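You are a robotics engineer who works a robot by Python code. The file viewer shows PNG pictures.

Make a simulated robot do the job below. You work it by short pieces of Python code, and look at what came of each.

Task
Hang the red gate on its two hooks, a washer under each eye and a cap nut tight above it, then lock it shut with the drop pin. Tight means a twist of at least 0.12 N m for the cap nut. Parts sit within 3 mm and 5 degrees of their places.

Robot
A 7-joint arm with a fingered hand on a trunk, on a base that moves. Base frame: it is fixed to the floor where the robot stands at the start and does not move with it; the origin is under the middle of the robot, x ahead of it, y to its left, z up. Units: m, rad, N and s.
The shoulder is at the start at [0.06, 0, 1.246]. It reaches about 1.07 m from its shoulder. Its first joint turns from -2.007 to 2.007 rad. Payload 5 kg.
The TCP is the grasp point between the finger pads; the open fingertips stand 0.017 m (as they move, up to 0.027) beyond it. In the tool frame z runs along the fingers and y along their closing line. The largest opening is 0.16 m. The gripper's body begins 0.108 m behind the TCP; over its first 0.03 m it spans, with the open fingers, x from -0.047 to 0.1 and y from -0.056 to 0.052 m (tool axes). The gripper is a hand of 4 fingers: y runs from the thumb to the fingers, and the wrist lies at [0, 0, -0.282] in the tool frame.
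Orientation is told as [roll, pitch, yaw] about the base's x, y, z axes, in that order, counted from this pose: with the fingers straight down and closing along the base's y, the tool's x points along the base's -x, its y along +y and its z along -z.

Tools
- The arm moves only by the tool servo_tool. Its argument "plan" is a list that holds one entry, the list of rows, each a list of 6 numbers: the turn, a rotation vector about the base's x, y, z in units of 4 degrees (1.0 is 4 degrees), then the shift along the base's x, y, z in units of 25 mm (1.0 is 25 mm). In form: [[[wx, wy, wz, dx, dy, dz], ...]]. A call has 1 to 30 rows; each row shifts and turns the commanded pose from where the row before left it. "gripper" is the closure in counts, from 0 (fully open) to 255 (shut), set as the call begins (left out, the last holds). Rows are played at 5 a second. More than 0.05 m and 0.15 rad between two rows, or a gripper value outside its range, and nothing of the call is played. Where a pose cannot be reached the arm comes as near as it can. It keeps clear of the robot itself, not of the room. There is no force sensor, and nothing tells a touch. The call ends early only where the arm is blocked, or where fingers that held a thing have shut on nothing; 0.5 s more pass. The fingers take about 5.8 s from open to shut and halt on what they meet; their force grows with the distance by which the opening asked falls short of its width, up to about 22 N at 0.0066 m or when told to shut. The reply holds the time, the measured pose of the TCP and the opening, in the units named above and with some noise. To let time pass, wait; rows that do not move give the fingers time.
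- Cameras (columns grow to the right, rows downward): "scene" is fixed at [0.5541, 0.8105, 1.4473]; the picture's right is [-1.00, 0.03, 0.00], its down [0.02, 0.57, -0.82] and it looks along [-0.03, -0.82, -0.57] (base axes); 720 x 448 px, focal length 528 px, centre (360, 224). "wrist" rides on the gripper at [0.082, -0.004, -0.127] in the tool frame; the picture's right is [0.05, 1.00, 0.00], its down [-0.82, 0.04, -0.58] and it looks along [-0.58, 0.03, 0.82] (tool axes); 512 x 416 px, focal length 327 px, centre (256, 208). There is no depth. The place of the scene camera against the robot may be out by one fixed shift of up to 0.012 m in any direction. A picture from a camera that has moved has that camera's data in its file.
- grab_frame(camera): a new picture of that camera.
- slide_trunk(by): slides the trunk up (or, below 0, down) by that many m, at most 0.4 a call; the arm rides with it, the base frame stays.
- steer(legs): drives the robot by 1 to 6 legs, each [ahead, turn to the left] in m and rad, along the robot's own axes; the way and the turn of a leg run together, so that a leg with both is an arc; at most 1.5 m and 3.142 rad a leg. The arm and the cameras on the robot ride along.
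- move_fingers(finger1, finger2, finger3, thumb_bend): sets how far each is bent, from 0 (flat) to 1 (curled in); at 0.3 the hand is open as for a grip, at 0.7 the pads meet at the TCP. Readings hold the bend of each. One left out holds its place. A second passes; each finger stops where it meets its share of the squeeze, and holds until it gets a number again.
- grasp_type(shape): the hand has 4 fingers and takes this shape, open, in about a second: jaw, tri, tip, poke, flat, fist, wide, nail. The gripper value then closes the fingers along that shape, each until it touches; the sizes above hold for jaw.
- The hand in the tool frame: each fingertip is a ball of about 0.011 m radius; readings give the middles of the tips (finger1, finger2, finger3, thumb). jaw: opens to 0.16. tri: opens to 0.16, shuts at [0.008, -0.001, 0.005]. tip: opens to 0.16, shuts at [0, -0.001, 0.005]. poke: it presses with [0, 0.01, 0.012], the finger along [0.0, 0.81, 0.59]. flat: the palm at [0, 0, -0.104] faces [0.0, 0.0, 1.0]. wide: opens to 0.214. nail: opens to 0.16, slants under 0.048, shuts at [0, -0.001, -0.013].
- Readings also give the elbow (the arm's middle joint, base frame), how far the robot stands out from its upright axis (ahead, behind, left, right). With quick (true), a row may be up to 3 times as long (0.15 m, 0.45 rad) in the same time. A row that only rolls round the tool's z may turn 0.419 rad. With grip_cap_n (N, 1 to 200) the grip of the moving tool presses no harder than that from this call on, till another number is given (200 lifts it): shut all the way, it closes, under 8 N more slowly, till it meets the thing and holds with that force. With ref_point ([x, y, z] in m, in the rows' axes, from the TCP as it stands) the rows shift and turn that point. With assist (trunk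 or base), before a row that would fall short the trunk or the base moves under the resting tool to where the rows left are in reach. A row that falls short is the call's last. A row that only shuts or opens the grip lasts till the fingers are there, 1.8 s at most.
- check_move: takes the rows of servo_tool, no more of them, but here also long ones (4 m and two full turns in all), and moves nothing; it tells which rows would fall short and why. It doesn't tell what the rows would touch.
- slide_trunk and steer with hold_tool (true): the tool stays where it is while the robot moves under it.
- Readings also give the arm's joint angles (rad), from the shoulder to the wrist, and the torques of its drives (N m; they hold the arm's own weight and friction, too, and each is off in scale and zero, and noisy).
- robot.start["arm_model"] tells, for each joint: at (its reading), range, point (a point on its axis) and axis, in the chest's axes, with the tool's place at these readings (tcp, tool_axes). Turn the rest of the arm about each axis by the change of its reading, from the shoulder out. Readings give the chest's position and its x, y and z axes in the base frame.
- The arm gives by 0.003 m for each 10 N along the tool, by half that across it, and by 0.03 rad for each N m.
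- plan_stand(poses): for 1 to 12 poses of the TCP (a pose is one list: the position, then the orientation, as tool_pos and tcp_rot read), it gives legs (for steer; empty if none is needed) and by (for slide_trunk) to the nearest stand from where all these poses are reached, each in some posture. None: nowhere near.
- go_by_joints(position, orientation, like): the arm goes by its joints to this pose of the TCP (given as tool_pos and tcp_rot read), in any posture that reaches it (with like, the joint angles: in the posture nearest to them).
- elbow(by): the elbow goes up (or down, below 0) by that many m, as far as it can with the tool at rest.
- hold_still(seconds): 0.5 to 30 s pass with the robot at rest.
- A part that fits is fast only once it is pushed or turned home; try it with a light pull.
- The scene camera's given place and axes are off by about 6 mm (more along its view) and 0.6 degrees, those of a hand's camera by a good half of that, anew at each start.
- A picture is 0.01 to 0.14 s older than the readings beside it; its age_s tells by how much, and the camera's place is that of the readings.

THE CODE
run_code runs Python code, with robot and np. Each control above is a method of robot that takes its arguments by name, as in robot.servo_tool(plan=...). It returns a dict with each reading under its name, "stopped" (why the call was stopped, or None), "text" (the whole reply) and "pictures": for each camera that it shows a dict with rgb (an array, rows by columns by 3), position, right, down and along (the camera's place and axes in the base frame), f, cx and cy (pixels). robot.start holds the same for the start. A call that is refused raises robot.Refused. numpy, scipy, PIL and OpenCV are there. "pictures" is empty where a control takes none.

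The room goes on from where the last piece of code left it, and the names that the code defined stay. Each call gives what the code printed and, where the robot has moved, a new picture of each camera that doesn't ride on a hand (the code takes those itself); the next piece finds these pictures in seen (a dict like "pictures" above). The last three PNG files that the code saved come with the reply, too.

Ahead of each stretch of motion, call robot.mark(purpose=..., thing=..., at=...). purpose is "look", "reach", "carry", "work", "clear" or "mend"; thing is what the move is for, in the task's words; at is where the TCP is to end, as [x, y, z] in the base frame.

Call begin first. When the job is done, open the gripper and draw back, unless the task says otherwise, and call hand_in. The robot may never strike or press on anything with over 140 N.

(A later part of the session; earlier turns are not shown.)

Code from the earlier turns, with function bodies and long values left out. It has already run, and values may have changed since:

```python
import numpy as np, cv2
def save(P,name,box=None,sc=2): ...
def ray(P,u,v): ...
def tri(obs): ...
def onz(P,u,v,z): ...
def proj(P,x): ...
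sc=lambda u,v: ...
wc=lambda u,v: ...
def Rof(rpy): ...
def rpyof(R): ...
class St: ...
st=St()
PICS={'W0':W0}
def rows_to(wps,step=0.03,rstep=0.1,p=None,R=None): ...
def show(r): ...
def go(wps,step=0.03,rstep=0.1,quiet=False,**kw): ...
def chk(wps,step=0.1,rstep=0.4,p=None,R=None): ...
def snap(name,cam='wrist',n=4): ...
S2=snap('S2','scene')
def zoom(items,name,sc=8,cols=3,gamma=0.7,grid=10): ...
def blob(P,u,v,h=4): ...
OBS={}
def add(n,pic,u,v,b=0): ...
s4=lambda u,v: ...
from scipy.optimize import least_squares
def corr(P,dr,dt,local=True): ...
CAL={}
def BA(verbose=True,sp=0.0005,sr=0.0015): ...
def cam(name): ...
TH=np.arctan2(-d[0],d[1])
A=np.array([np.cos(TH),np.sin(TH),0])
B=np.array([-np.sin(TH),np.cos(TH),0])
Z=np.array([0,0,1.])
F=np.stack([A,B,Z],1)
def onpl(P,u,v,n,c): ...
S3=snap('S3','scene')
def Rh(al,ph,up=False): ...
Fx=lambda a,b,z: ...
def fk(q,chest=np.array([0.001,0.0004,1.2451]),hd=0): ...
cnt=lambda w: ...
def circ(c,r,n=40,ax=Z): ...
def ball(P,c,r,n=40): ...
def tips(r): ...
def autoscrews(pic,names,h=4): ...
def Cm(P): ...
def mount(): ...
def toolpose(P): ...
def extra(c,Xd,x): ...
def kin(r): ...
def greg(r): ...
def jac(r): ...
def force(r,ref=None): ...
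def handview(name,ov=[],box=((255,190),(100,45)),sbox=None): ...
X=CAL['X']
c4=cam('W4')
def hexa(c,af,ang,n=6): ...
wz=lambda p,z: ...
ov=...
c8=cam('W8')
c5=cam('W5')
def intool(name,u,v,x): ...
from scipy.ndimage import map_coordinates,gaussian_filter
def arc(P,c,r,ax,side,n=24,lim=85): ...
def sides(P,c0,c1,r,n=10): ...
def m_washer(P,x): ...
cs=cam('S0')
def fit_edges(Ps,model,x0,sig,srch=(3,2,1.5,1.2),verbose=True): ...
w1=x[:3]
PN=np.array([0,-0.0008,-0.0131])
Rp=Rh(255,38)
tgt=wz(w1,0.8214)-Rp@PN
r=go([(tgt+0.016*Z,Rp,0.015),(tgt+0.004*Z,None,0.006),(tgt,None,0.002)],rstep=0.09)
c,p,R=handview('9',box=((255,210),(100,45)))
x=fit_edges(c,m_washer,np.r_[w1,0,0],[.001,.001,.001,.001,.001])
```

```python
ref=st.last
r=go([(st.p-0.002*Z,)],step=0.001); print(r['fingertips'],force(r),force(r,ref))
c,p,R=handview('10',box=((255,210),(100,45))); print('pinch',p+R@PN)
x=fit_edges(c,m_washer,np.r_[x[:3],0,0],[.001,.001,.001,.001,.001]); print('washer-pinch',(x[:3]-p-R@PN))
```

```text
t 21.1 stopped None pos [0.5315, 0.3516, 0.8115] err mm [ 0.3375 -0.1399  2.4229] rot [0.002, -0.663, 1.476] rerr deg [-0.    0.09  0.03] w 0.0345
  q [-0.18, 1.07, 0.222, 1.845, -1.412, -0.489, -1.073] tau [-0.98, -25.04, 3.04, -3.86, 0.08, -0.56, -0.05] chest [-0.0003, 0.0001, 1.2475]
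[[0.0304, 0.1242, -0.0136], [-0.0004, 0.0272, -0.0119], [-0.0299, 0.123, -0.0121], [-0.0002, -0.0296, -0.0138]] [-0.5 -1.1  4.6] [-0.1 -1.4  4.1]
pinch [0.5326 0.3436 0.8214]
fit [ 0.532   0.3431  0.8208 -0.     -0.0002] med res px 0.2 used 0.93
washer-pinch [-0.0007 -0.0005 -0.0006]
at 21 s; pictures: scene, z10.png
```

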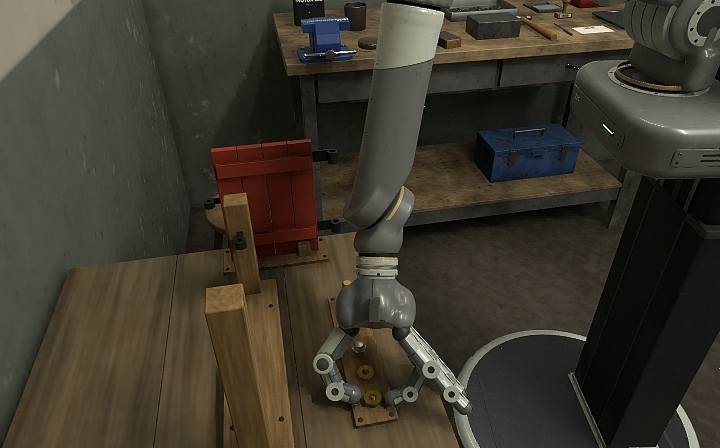

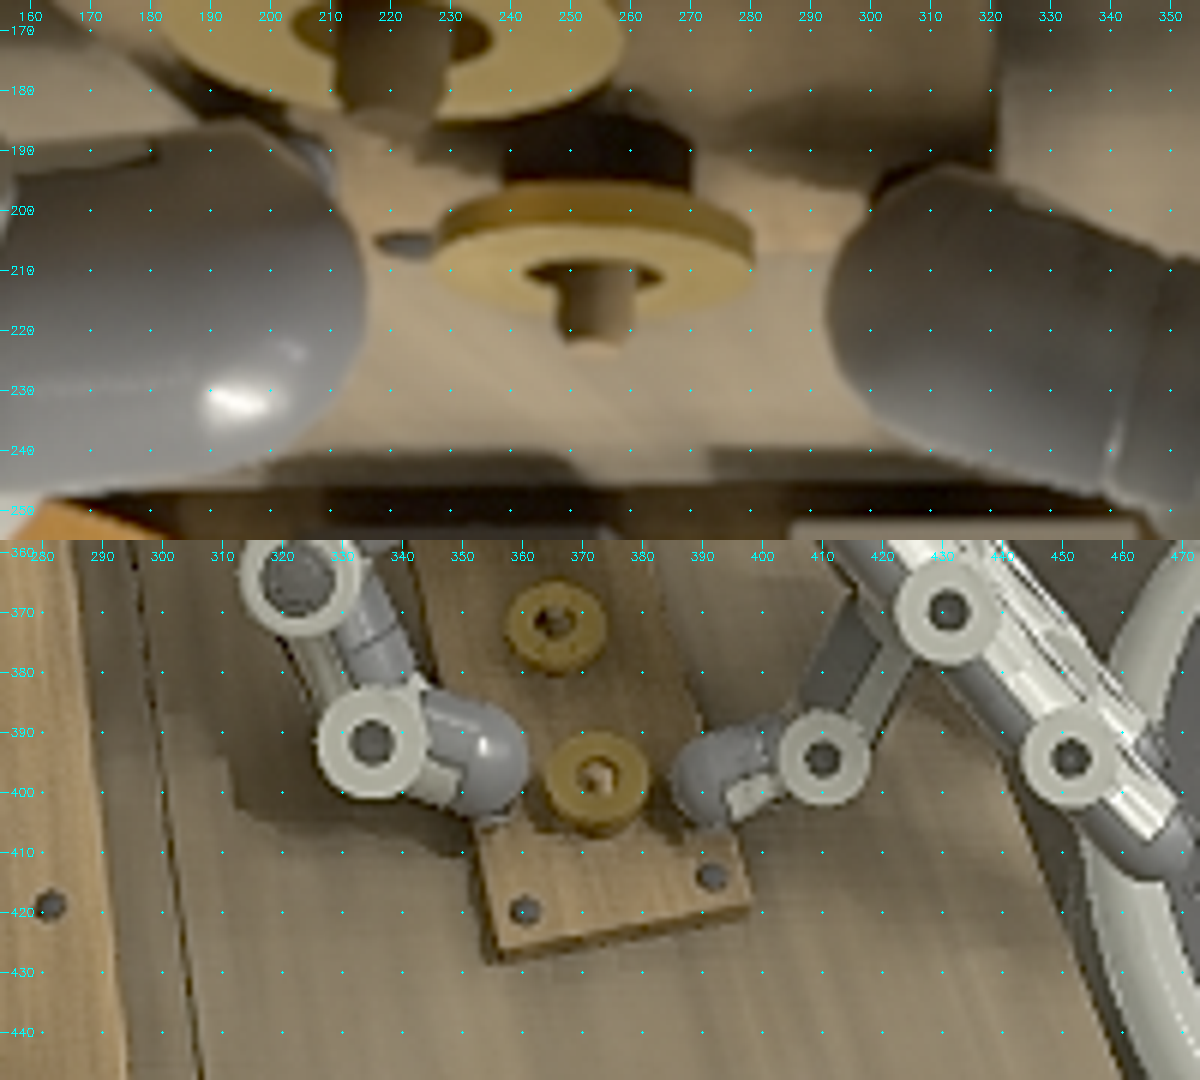

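```python
q=st.p+0.0017*Z-0.0004*B
r=go([(q,)]*5,gripper=cnt(0.017),grip_cap_n=3); print(r['fingertips'],force(r))
c,p,R=handview('11',box=((255,210),(100,45))); print('pinch',p+R@PN)
x=fit_edges(c,m_washer,np.r_[x[:3],0,0],[.001,.001,.001,.05,.05]); print('washer-pinch',(x[:3]-p-R@PN))
```

```text
t 22.6 stopped None pos [0.5303, 0.3505, 0.8121] err mm [-0.9292 -0.8455  1.3229] rot [0.004, -0.663, 1.474] rerr deg [ 0.    0.18 -0.02] w 0.0182
  q [-0.178, 1.068, 0.222, 1.847, -1.415, -0.49, -1.068] tau [-1.03, -26.65, 3.9, -4.33, 0.19, -0.74, -0.05] chest [-0.0002, 0.0001, 1.2475]
[[0.0297, 0.1145, -0.0076], [-0.0006, 0.0186, -0.0119], [-0.0306, 0.1168, -0.0085], [-0.0005, -0.0243, -0.0141]] [-0.9 -1.2  2.4]
pinch [0.5326 0.3414 0.822 ]
fit [ 0.5334  0.3427  0.8206  0.017  -0.0314] med res px 0.27 used 0.75
washer-pinch [ 0.0008  0.0014 -0.0015]
at 23 s; pictures: scene, z11.png
```

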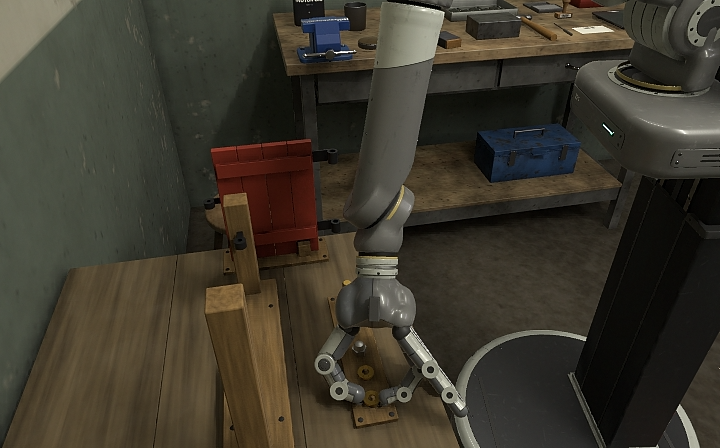

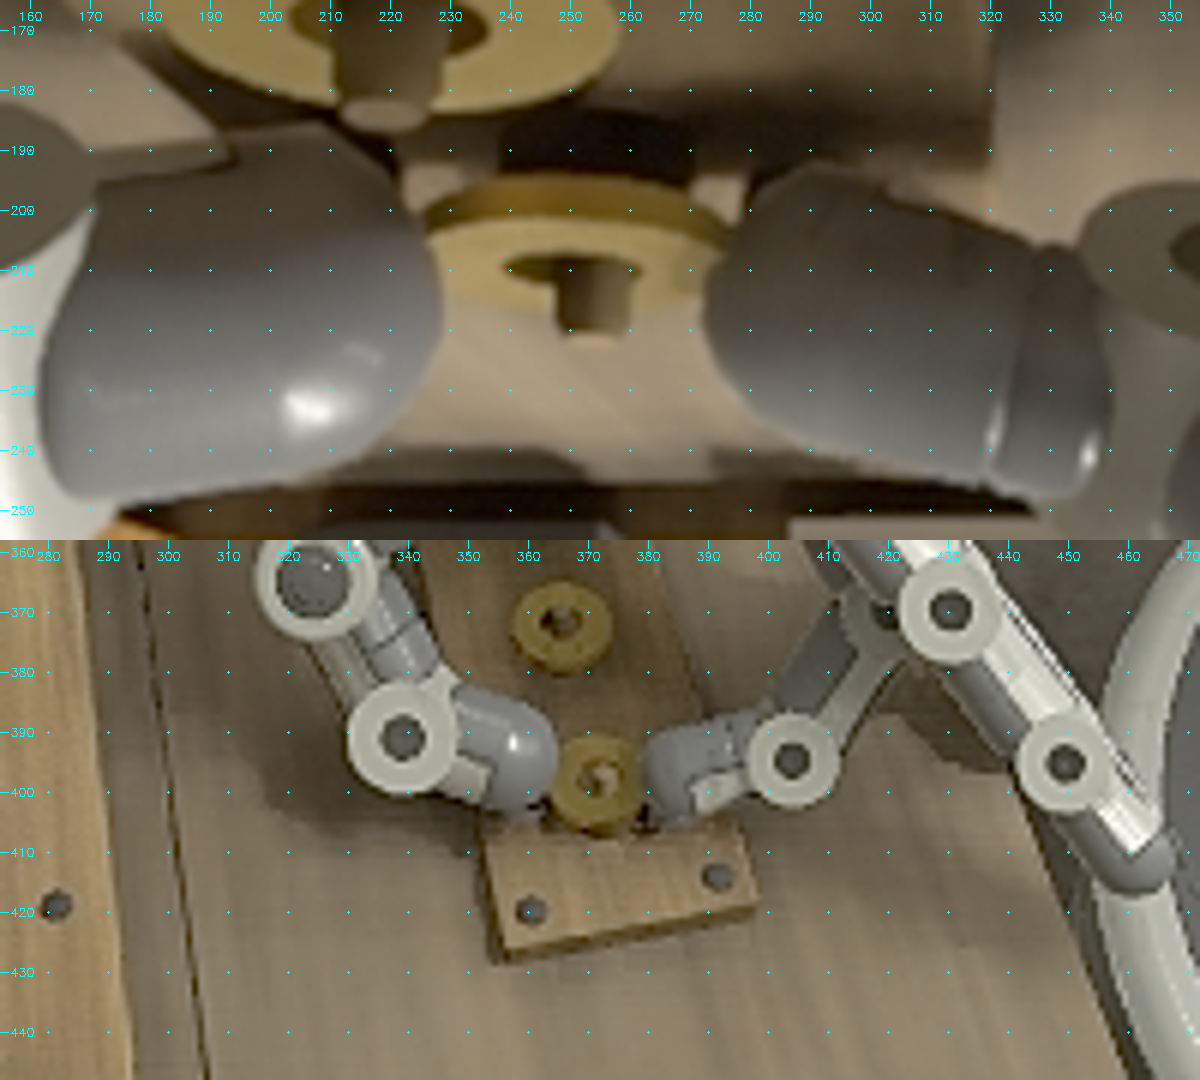

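```python
robot.mark(purpose='carry',thing='washer',at=[0.69,0.38,0.89])
r=go([(st.p+0.005*Z,)],step=0.0025); print(r['fingertips'],force(r))
c,p,R=handview('12',box=((255,210),(100,45))); print('pinch',p+R@PN)
```

```text
t 23.5 stopped None pos [0.5321, 0.3519, 0.8163] err mm [0.8708 0.5545 0.5229] rot [0.004, -0.663, 1.473] rerr deg [ 0.    0.18 -0.07] w 0.0161
  q [-0.18, 1.056, 0.222, 1.854, -1.421, -0.489, -1.059] tau [0.17, -26.46, 3.84, -4.38, 0.09, -1.03, -0.05] chest [-0.0001, 0.0002, 1.2474]
[[0.0299, 0.119, -0.0104], [-0.0001, 0.0167, -0.0123], [-0.0302, 0.117, -0.0085], [0.0002, -0.0221, -0.0146]] [0.1 0.2 0.3]
pinch [0.5322 0.3421 0.8273]
at 24 s; pictures: scene, z12.png
```

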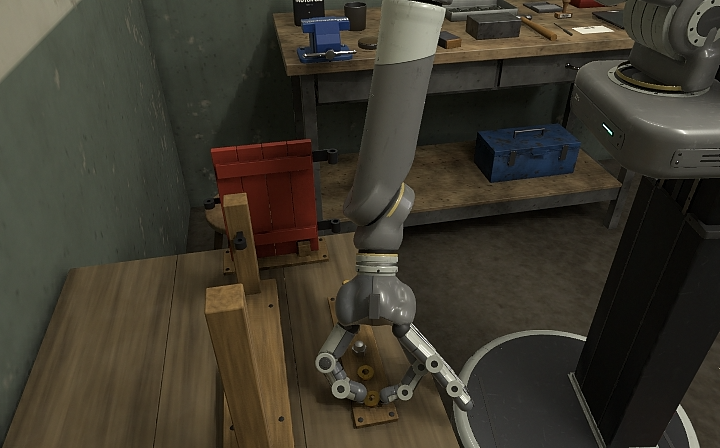

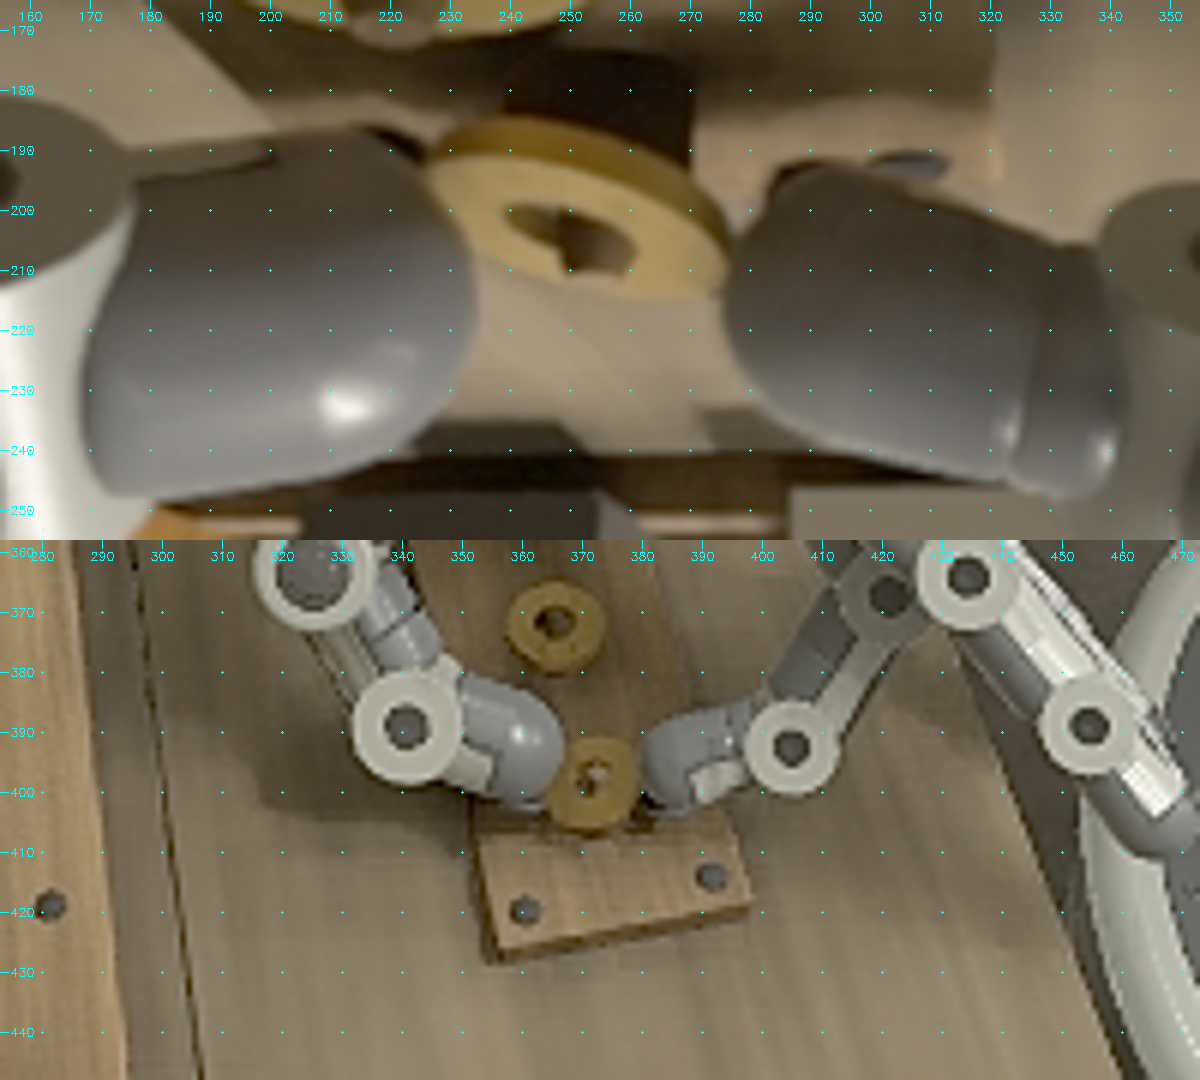

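```python
S12=snap('S12','scene',12)
def tp(name,pts):
    p,R=toolpose(PICS['W'+name]); return p+np.array(pts)@R.T
items=[]
for nm in('8','10'):
    ft=np.array(PICS['W'+nm]['r']['fingertips'])
    ov=[tp(nm,[[x,-0.022,-0.002] for x in np.linspace(-.007,.007,8)]),tp(nm,[[x,0.021,-0.002] for x in np.linspace(-.006,.006,7)]),tp(nm,[0,-0.0298,-0.0141]),tp(nm,[0,0.0272,-0.012])]
    for cc,h in((cam('S'+nm),14),):
        items+=[(cc,proj(cc,ov[2])+[2,3],h,ov),(cc,proj(cc,ov[3])+[-2,3],h,ov)]
zoom(items,'z.png',20,2,0.5,5)
nm='8';ov=[tp(nm,[[x,-0.022,-0.002] for x in np.linspace(-.007,.007,8)]),tp(nm,[[x,0.021,-0.002] for x in np.linspace(-.006,.006,7)])]
zoom([(cam('W8'),(202,197),20,ov),(cam('W8'),(306,201),20,ov),(S3,(400,290),(45,20)),(S2,(400,290),(45,20))],'z2.png',10,2,0.5,10)
```

```text
at 24 s; pictures: z.png, z2.png
```

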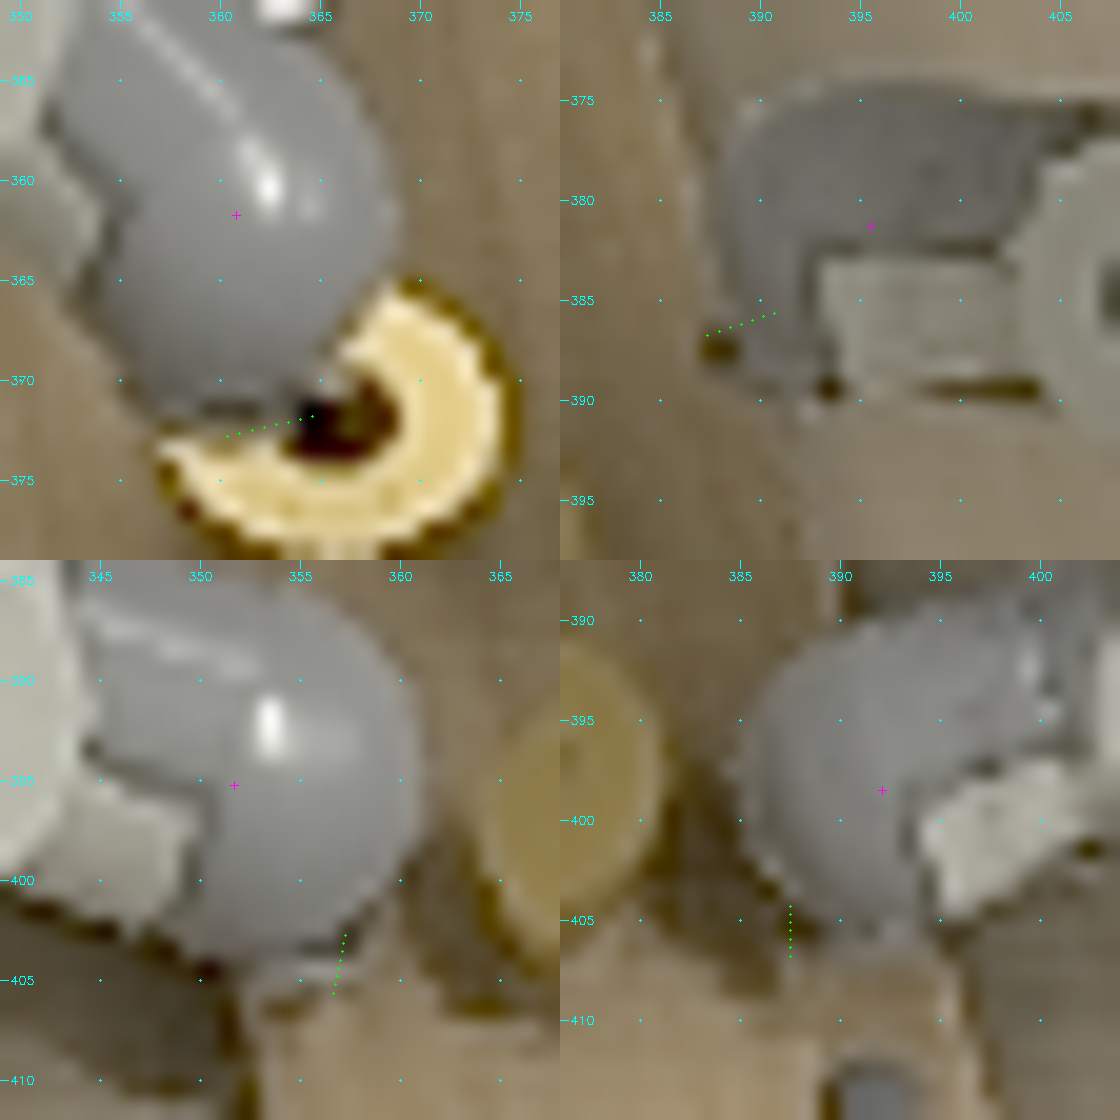

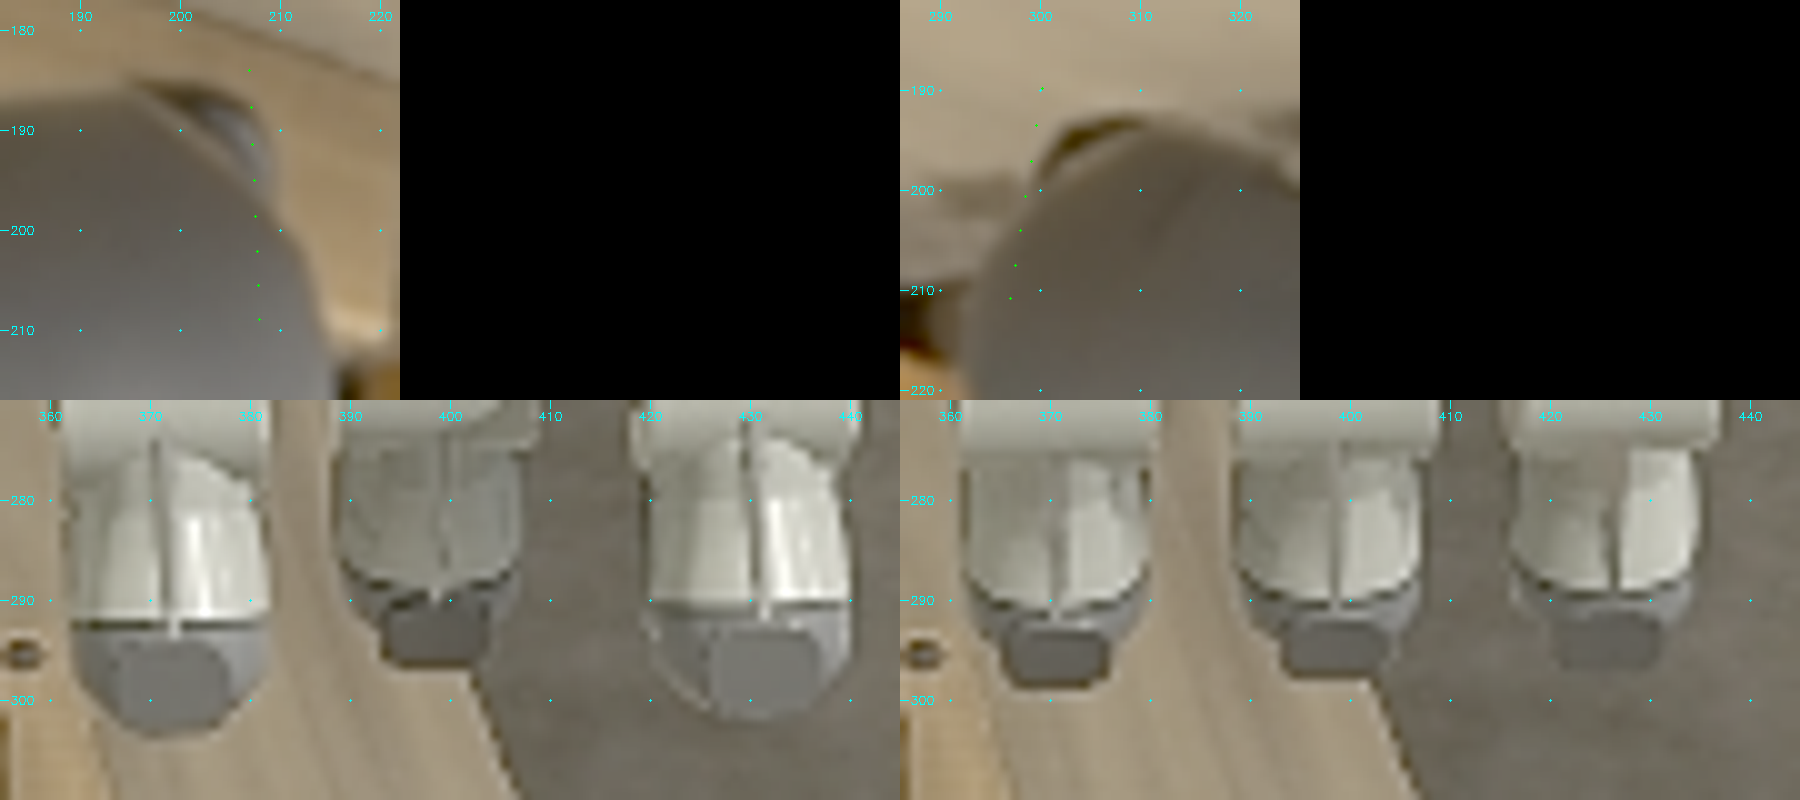

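```python
NL=np.array([0,-0.0002,-0.0018]); Rp=Rh(255,30)
w1=np.array([0.5328,0.3440,0.8207])
tgt=w1-0.0015*Z-Rp@NL
robot.mark(purpose='mend',thing='washer',at=list(tgt))
r=go([(st.p,),(tgt,Rp)],rstep=0.05,gripper=cnt(0.027),grip_cap_n=10); print(r['fingertips'],force(r))
def nails(name):
    ft=np.array(PICS['W'+name]['r']['fingertips'])
    return [tp(name,[[x,ft[3,1]+0.008,-0.002] for x in np.linspace(-.006,.006,7)]),tp(name,[[x,ft[1,1]-0.0057,-0.0015] for x in np.linspace(-.006,.006,7)])]
c,p,R=handview('13',box=((255,200),(100,45))); print('nail mid',p+R@NL)
x=fit_edges(c,m_washer,np.r_[w1,0,0],[.002,.002,.001,.001,.001],srch=(5,3,2,1.5,1.2)); print('washer-nail',(x[:3]-p-R@NL))
zoom([(c,(255,195),(60,30),m_washer(c,x)+nails('13')+[p+R@NL])],'z.png',10,1,0.6)
```

```text
t 25.5 stopped None pos [0.532, 0.3439, 0.8174] err mm [-0.6854 -1.0148 -0.2412] rot [0.003, -0.525, 1.476] rerr deg [0.09 0.14 0.04] w 0.0257
  q [-0.311, 1.002, 0.124, 1.836, -1.635, -0.424, -0.777] tau [-1.56, -27.23, 2.39, -4.82, 0.1, -0.67, -0.05] chest [0.0001, -0.0, 1.2474]
[[0.0299, 0.1235, -0.0152], [0.0, 0.024, -0.0116], [-0.0296, 0.1252, -0.0151], [0.0005, -0.0263, -0.0137]] [ 0.1 -0.9  0.9]
nail mid [0.535  0.3438 0.819 ]
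fit [ 0.5332  0.3442  0.8211 -0.     -0.0001] med res px 0.2 used 0.9
washer-nail [-0.0017  0.0004  0.002 ]
at 25 s; pictures: scene, z13.png, z.png
```

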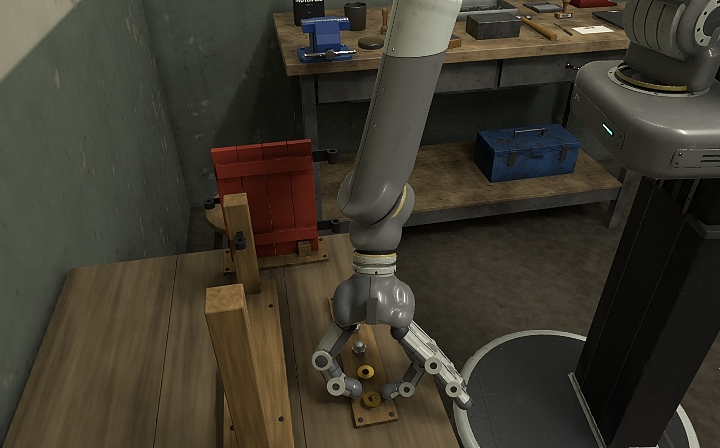

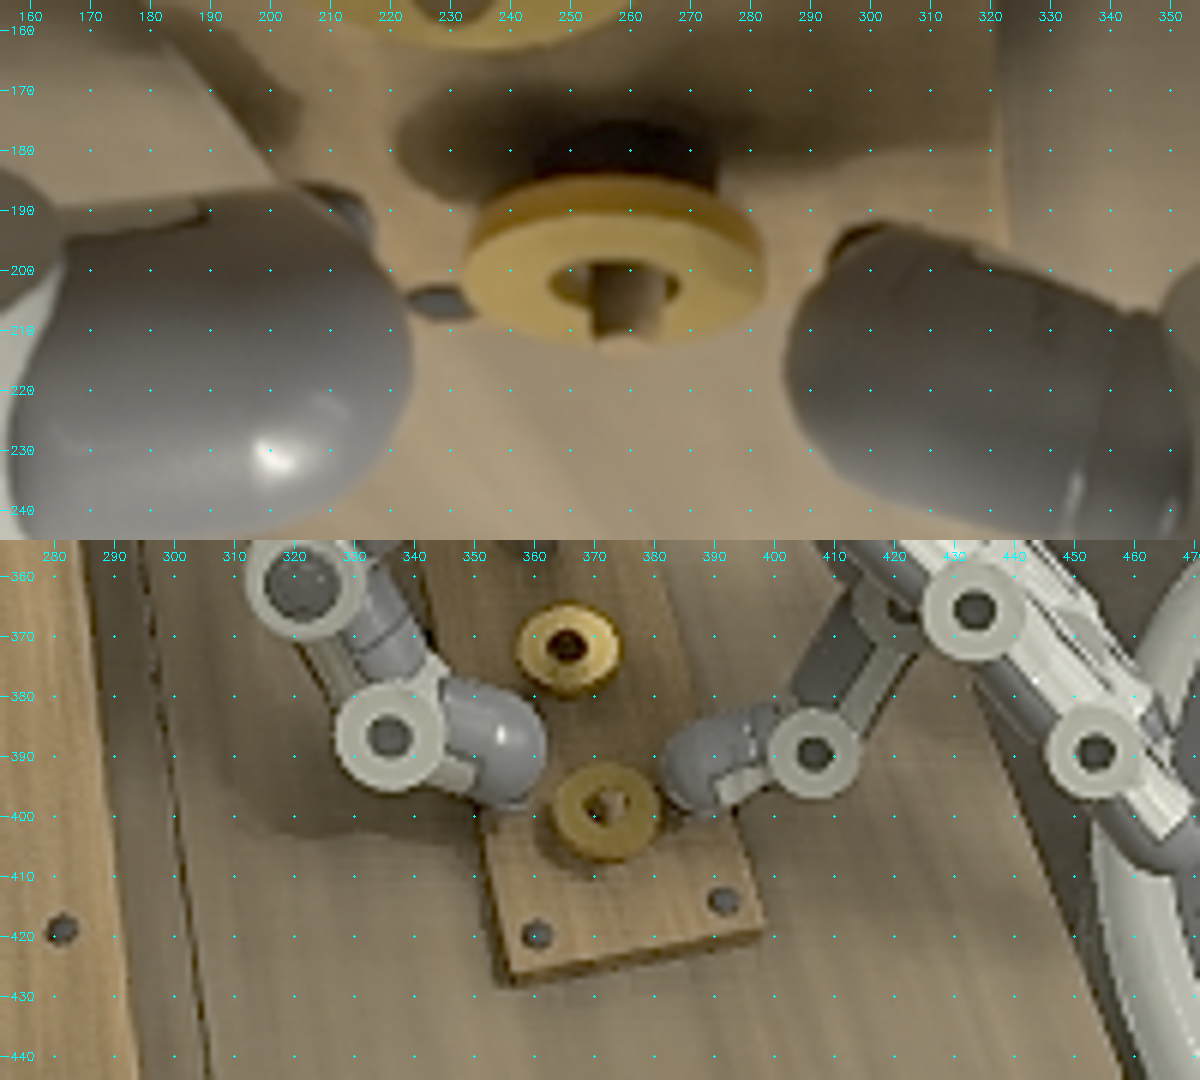

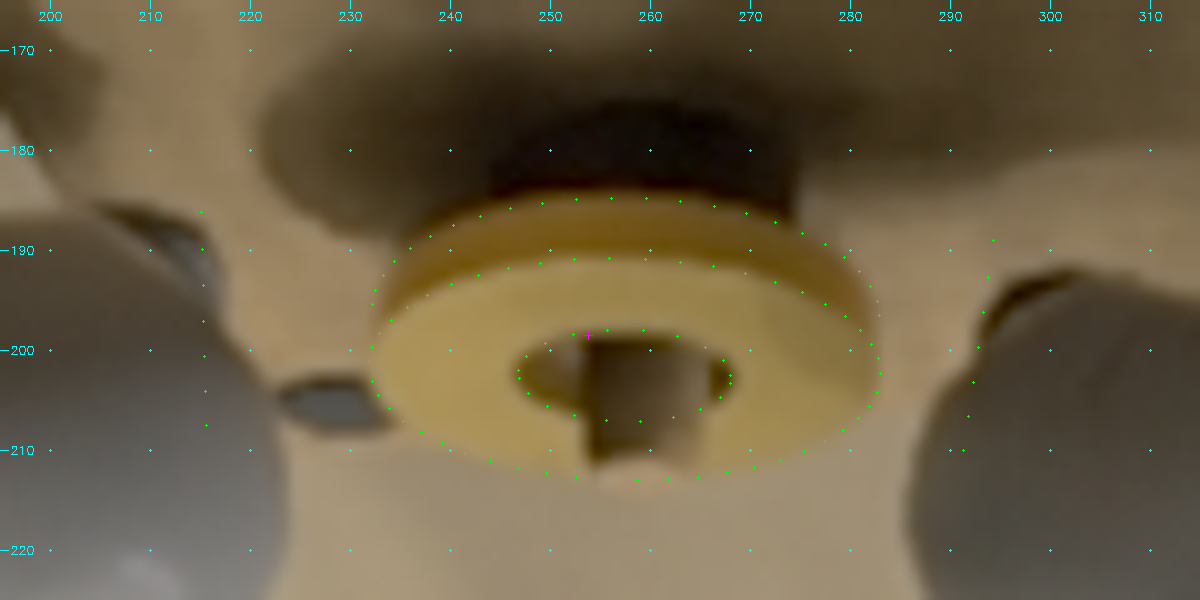

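```python
q=st.p+0.0015*Rp[:,1]
r=go([(q,)]*4,gripper=cnt(0.010),grip_cap_n=2.5); print(r['fingertips'],force(r))
snap('W14');c14=cam('W14');p,R=toolpose(PICS['W14'])
x=fit_edges(c14,m_washer,np.r_[p+R@NL+0.0015*Z,0,0],[.002,.002,.002,.2,.2],srch=(5,3,2,1.5,1.2)); print('in tool',R.T@(x[:3]-p))
zoom([(c14,(255,200),(60,35),m_washer(c14,x))],'z.png',10,1,0.6)
```

```text
t 26.7 stopped None pos [0.5316, 0.3445, 0.8173] err mm [ 0.408  -0.5557 -0.3412] rot [0.001, -0.522, 1.477] rerr deg [-0.09  0.06  0.04] w 0.0146
  q [-0.309, 1.0, 0.127, 1.841, -1.628, -0.419, -0.787] tau [-0.57, -26.66, 2.45, -5.13, 0.22, -0.6, -0.16] chest [-0.0001, 0.0002, 1.2475]
[[0.0302, 0.1188, -0.0102], [0.0005, 0.0163, -0.0115], [-0.0305, 0.1192, -0.0092], [0.0007, -0.0207, -0.0144]] [-0.5 -0.8  1.7]
fit [0.5343 0.3435 0.8213 0.0344 0.0185] med res px 0.2 used 0.75
in tool [-0.002  -0.0014 -0.0027]
at 27 s; pictures: scene, z.png
```

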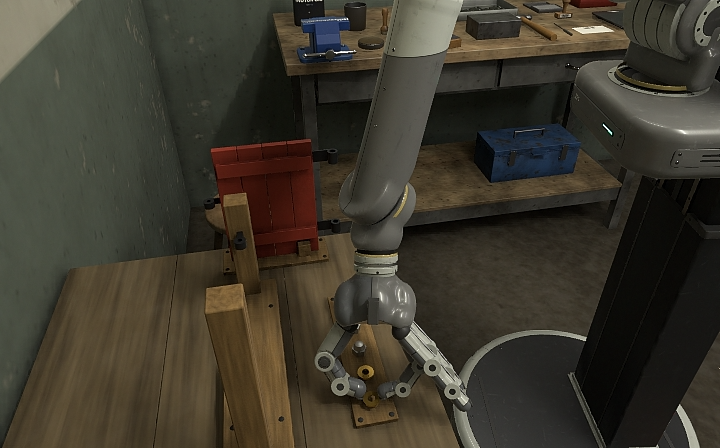

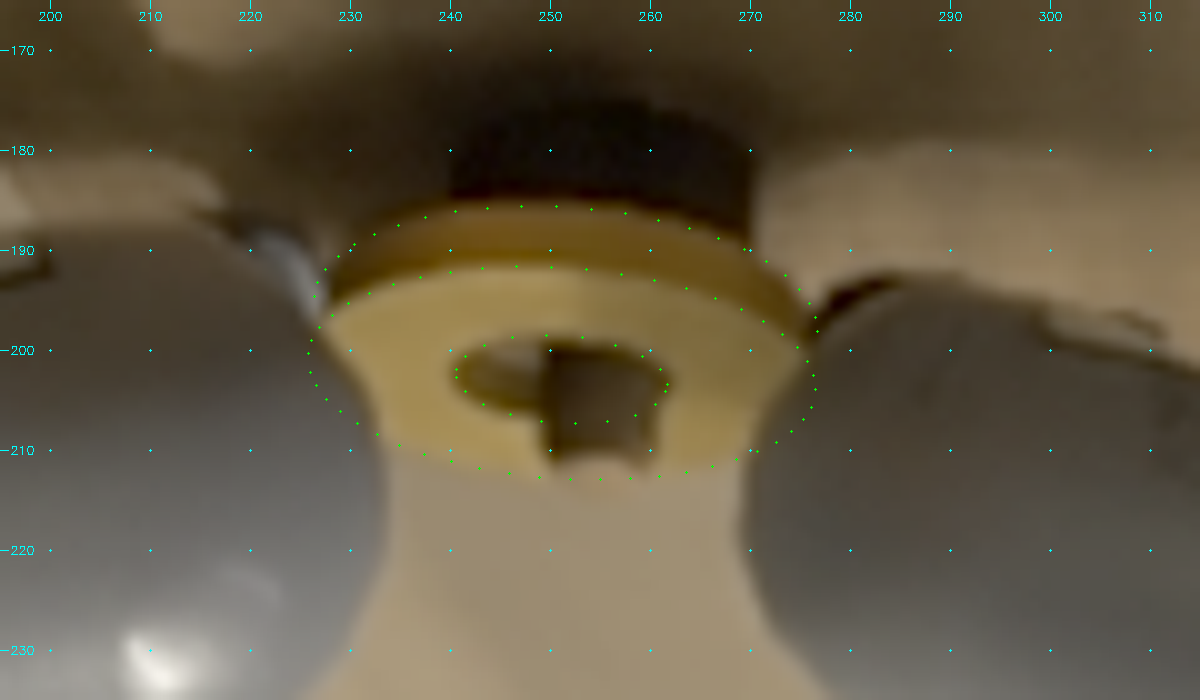

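```python
robot.mark(purpose='carry',thing='washer',at=[0.689,0.376,0.89])
def washer_in_hand(name,x0=None,ax0=None,img=True):
    snap('W'+name);c=cam('W'+name);p,R=toolpose(PICS['W'+name])
    x0=HELD['x'] if x0 is None else x0; ax=R@(HELD['ax'] if ax0 is None else ax0)
    x=fit_edges(c,m_washer,np.r_[p+R@x0,ax[:2]/ax[2]],[.001,.001,.001,.2,.2],srch=(5,3,2,1.5,1.2))
    ax=np.r_[x[3:],1];ax/=np.linalg.norm(ax); HELD['x']=R.T@(x[:3]-p);HELD['ax']=R.T@ax
    print('in tool',HELD['x'],HELD['ax'],'px',proj(c,x[:3]))
    if img: zoom([(c,(255,200),(60,35),m_washer(c,x))],'z.png',10,1,0.6)
    return c,x
HELD={'x':R.T@(x[:3]-p),'ax':R.T@Z}
r=go([(st.p+0.005*Z+0.001*Rp[:,1],)],step=0.003); print(r['fingertips'],force(r))
c,x=washer_in_hand('15')
```

```text
t 27.4 stopped None pos [0.53, 0.3439, 0.823] err mm [-0.1964 -1.2496  0.3588] rot [0.001, -0.522, 1.477] rerr deg [-0.09  0.06  0.04] w 0.0139
  q [-0.311, 0.988, 0.127, 1.85, -1.63, -0.421, -0.78] tau [-1.06, -27.15, 2.64, -4.43, 0.24, -0.56, -0.13] chest [-0.0001, 0.0002, 1.2475]
[[0.0293, 0.1129, -0.0068], [0.0004, 0.0172, -0.0112], [-0.0304, 0.1137, -0.0061], [0.0007, -0.0207, -0.0144]] [ 0.1 -0.3  0.7]
fit [0.5315 0.3464 0.8258 0.0044 0.016 ] med res px 0.22 used 0.83
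in tool [-0.0021 -0.0008 -0.0022] [-0.512  -0.0034 -0.859 ] px [252.3011 202.578 ]
at 27 s; pictures: scene, z.png
```

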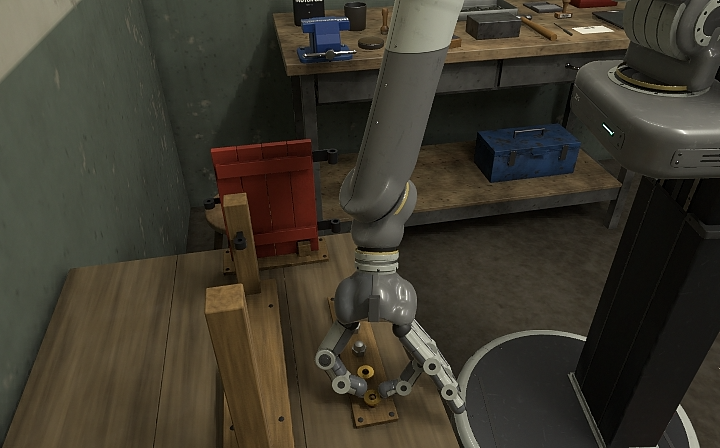

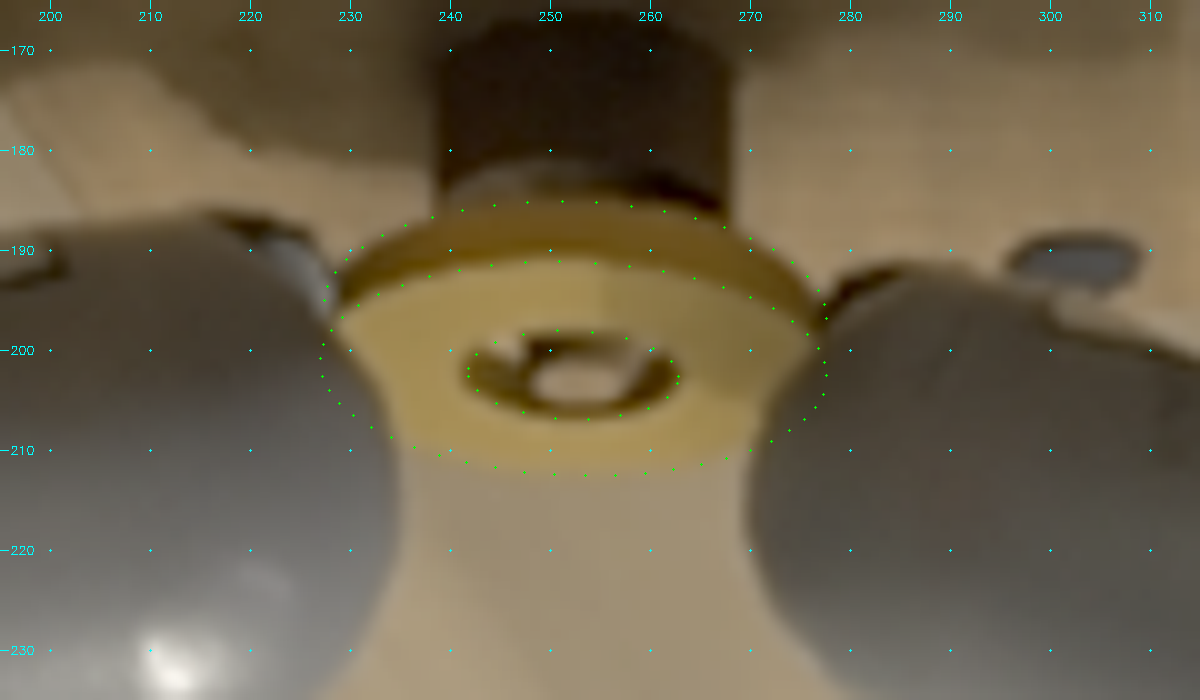

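```python
X=CAL['X']; d=X['pC']-X['pA']+X['pD']-X['pB']+X['bC']-X['bA']; print(np.degrees(np.arctan2(-d[0],d[1])),X['bA']@F,X['bC']@F)
a0=X['bC']@A+0.032
LO=onpl(cam('W2'),327.7,261.5,A,a0); print(LO,LO@F,tri([(cam('W2'),327.7,261.5),(cam('W8'),103.3,305.5)]))
Rq=Rh(262,35); rh=-Rq[:,2]*[1,1,0];rh/=np.linalg.norm(rh)
pre=LO+0.025*rh+0.016*Z-Rq@HELD['x']
r=go([(st.p+0.012*Z,None,0.006),(st.p+0.07*Z+0.025*A-0.015*B,Rh(258,33),0.022),(pre-0.07*A,Rq,0.025),(pre,None,0.02)]); print(force(r))
c,x=washer_in_hand('16'); save(PICS['W16'],'w.png',None,2)
```

```text
9.565581121420784 [0.7103 0.0409 0.8261] [0.7107 0.2618 0.8261]
[0.6896 0.3758 0.9111] [0.7427 0.2554 0.9111] (array([0.6885, 0.3758, 0.912 ]), array([0.0004, 0.0004]))
t 30.2 stopped None pos [0.6893, 0.3499, 0.9251] err mm [-0.2129 -0.4117  0.9714] rot [-0.002, -0.608, 1.603] rerr deg [-0.16 -0.1   0.17] w 0.0138
  q [-0.323, 1.051, -0.056, 1.304, -1.965, -0.984, -0.122] tau [-0.37, -31.82, 0.66, -8.95, 0.82, -0.14, -0.11] chest [-0.0003, 0.0003, 1.2475]
[-0.1 -0.3  0.7]
fit [ 0.6918  0.3507  0.9278 -0.002  -0.0686] med res px 0.2 used 0.82
in tool [-0.0022 -0.0008 -0.0021] [-0.5142  0.0025 -0.8577] px [252.2683 202.6264]
at 30 s; pictures: scene, z.png, w.png
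```

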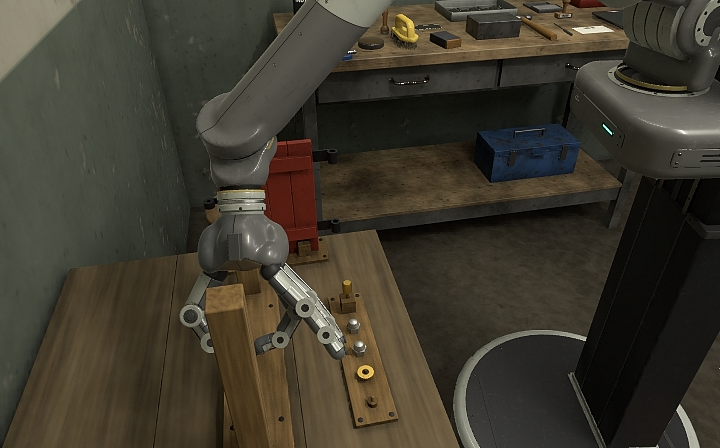

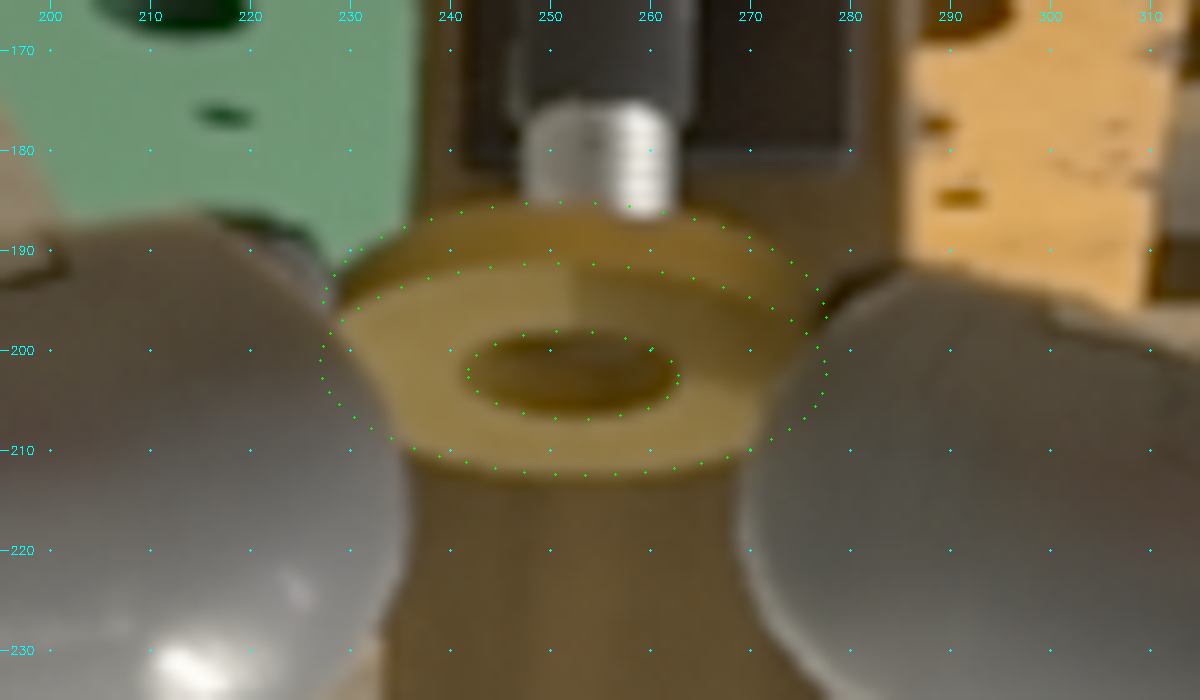

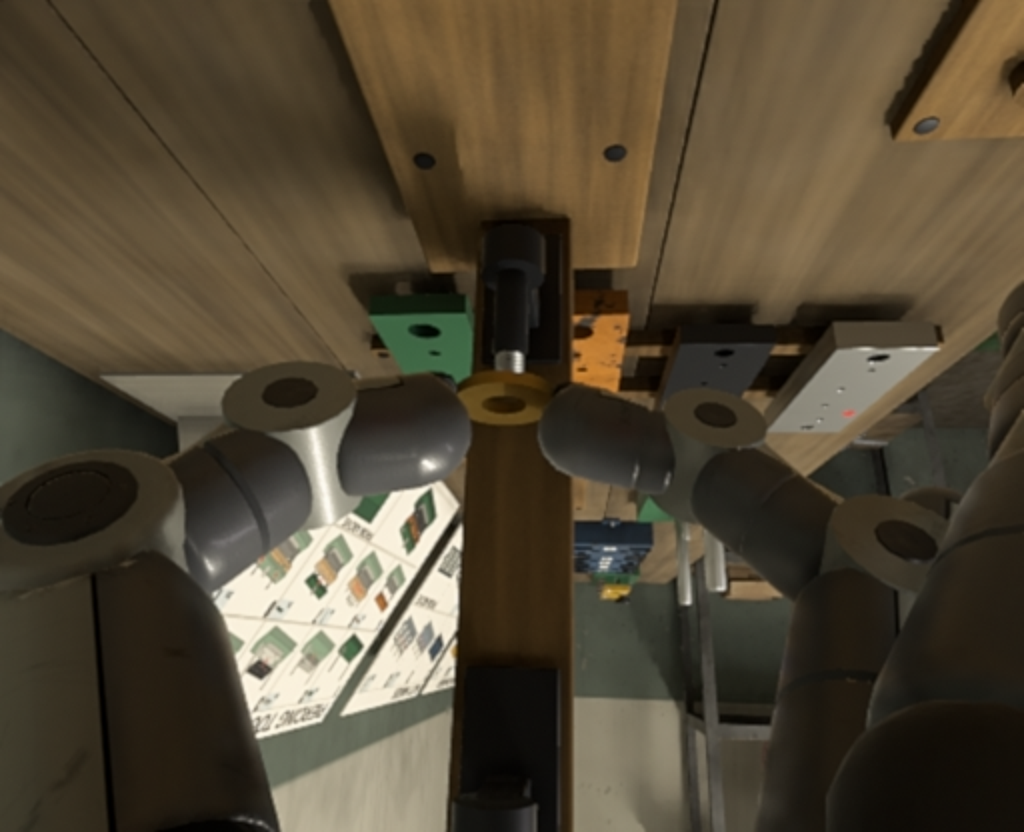

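```python
add('bC','W16',307.5,76.5,8);add('bD','W16',212,80.5,8);add('pD','W16',463.5,62.7);add('bD','W1',1021/2.5,503/2.5)
for n in('bC','pD'): print(n,proj(c,CAL['X'][n]),OBS[n]['W16'])
def m_hook(P,x,dz=0,thread=True):
    a=np.array([x[0],x[1],x[2]+dz]); rs,rt,rc=x[3:6]; zt,zs,zc=x[6:9]
    L=sides(P,a-(zs-.003)*Z,a-(zt+.001)*Z,rs)+[arc(P,a-zt*Z,rt,Z,'near',8,60)]+[arc(P,a-zs*Z,rc,Z,'near',10),arc(P,a-zc*Z,rc,Z,'near',10,70)]+sides(P,a-zc*Z,a-zs*Z,rc,5)
    if thread: L+=sides(P,a-zt*Z,a,rt,5)+[arc(P,a,rt,Z,'far',8,70)]
    return L
h0=np.r_[LO,.0047,.0038,.008,.0093,.035,.047]
zoom([(c,(256,150),(35,45),m_hook(c,h0)),(cam('W3'),(326,248),(35,45),m_hook(cam('W3'),h0)),(cam('W3'),(355,365),(35,45),m_hook(cam('W3'),h0,.15)),(cam('W8'),(105,290),(35,45),m_hook(cam('W8'),h0))],'z.png',8,2,0.45)
```

```text
bC [307.0911  75.7209] (np.float64(307.58593865904436), np.float64(76.60327672663614))
pD [462.2758  61.3876] (463.5, 62.7)
at 30 s; pictures: z.png
```

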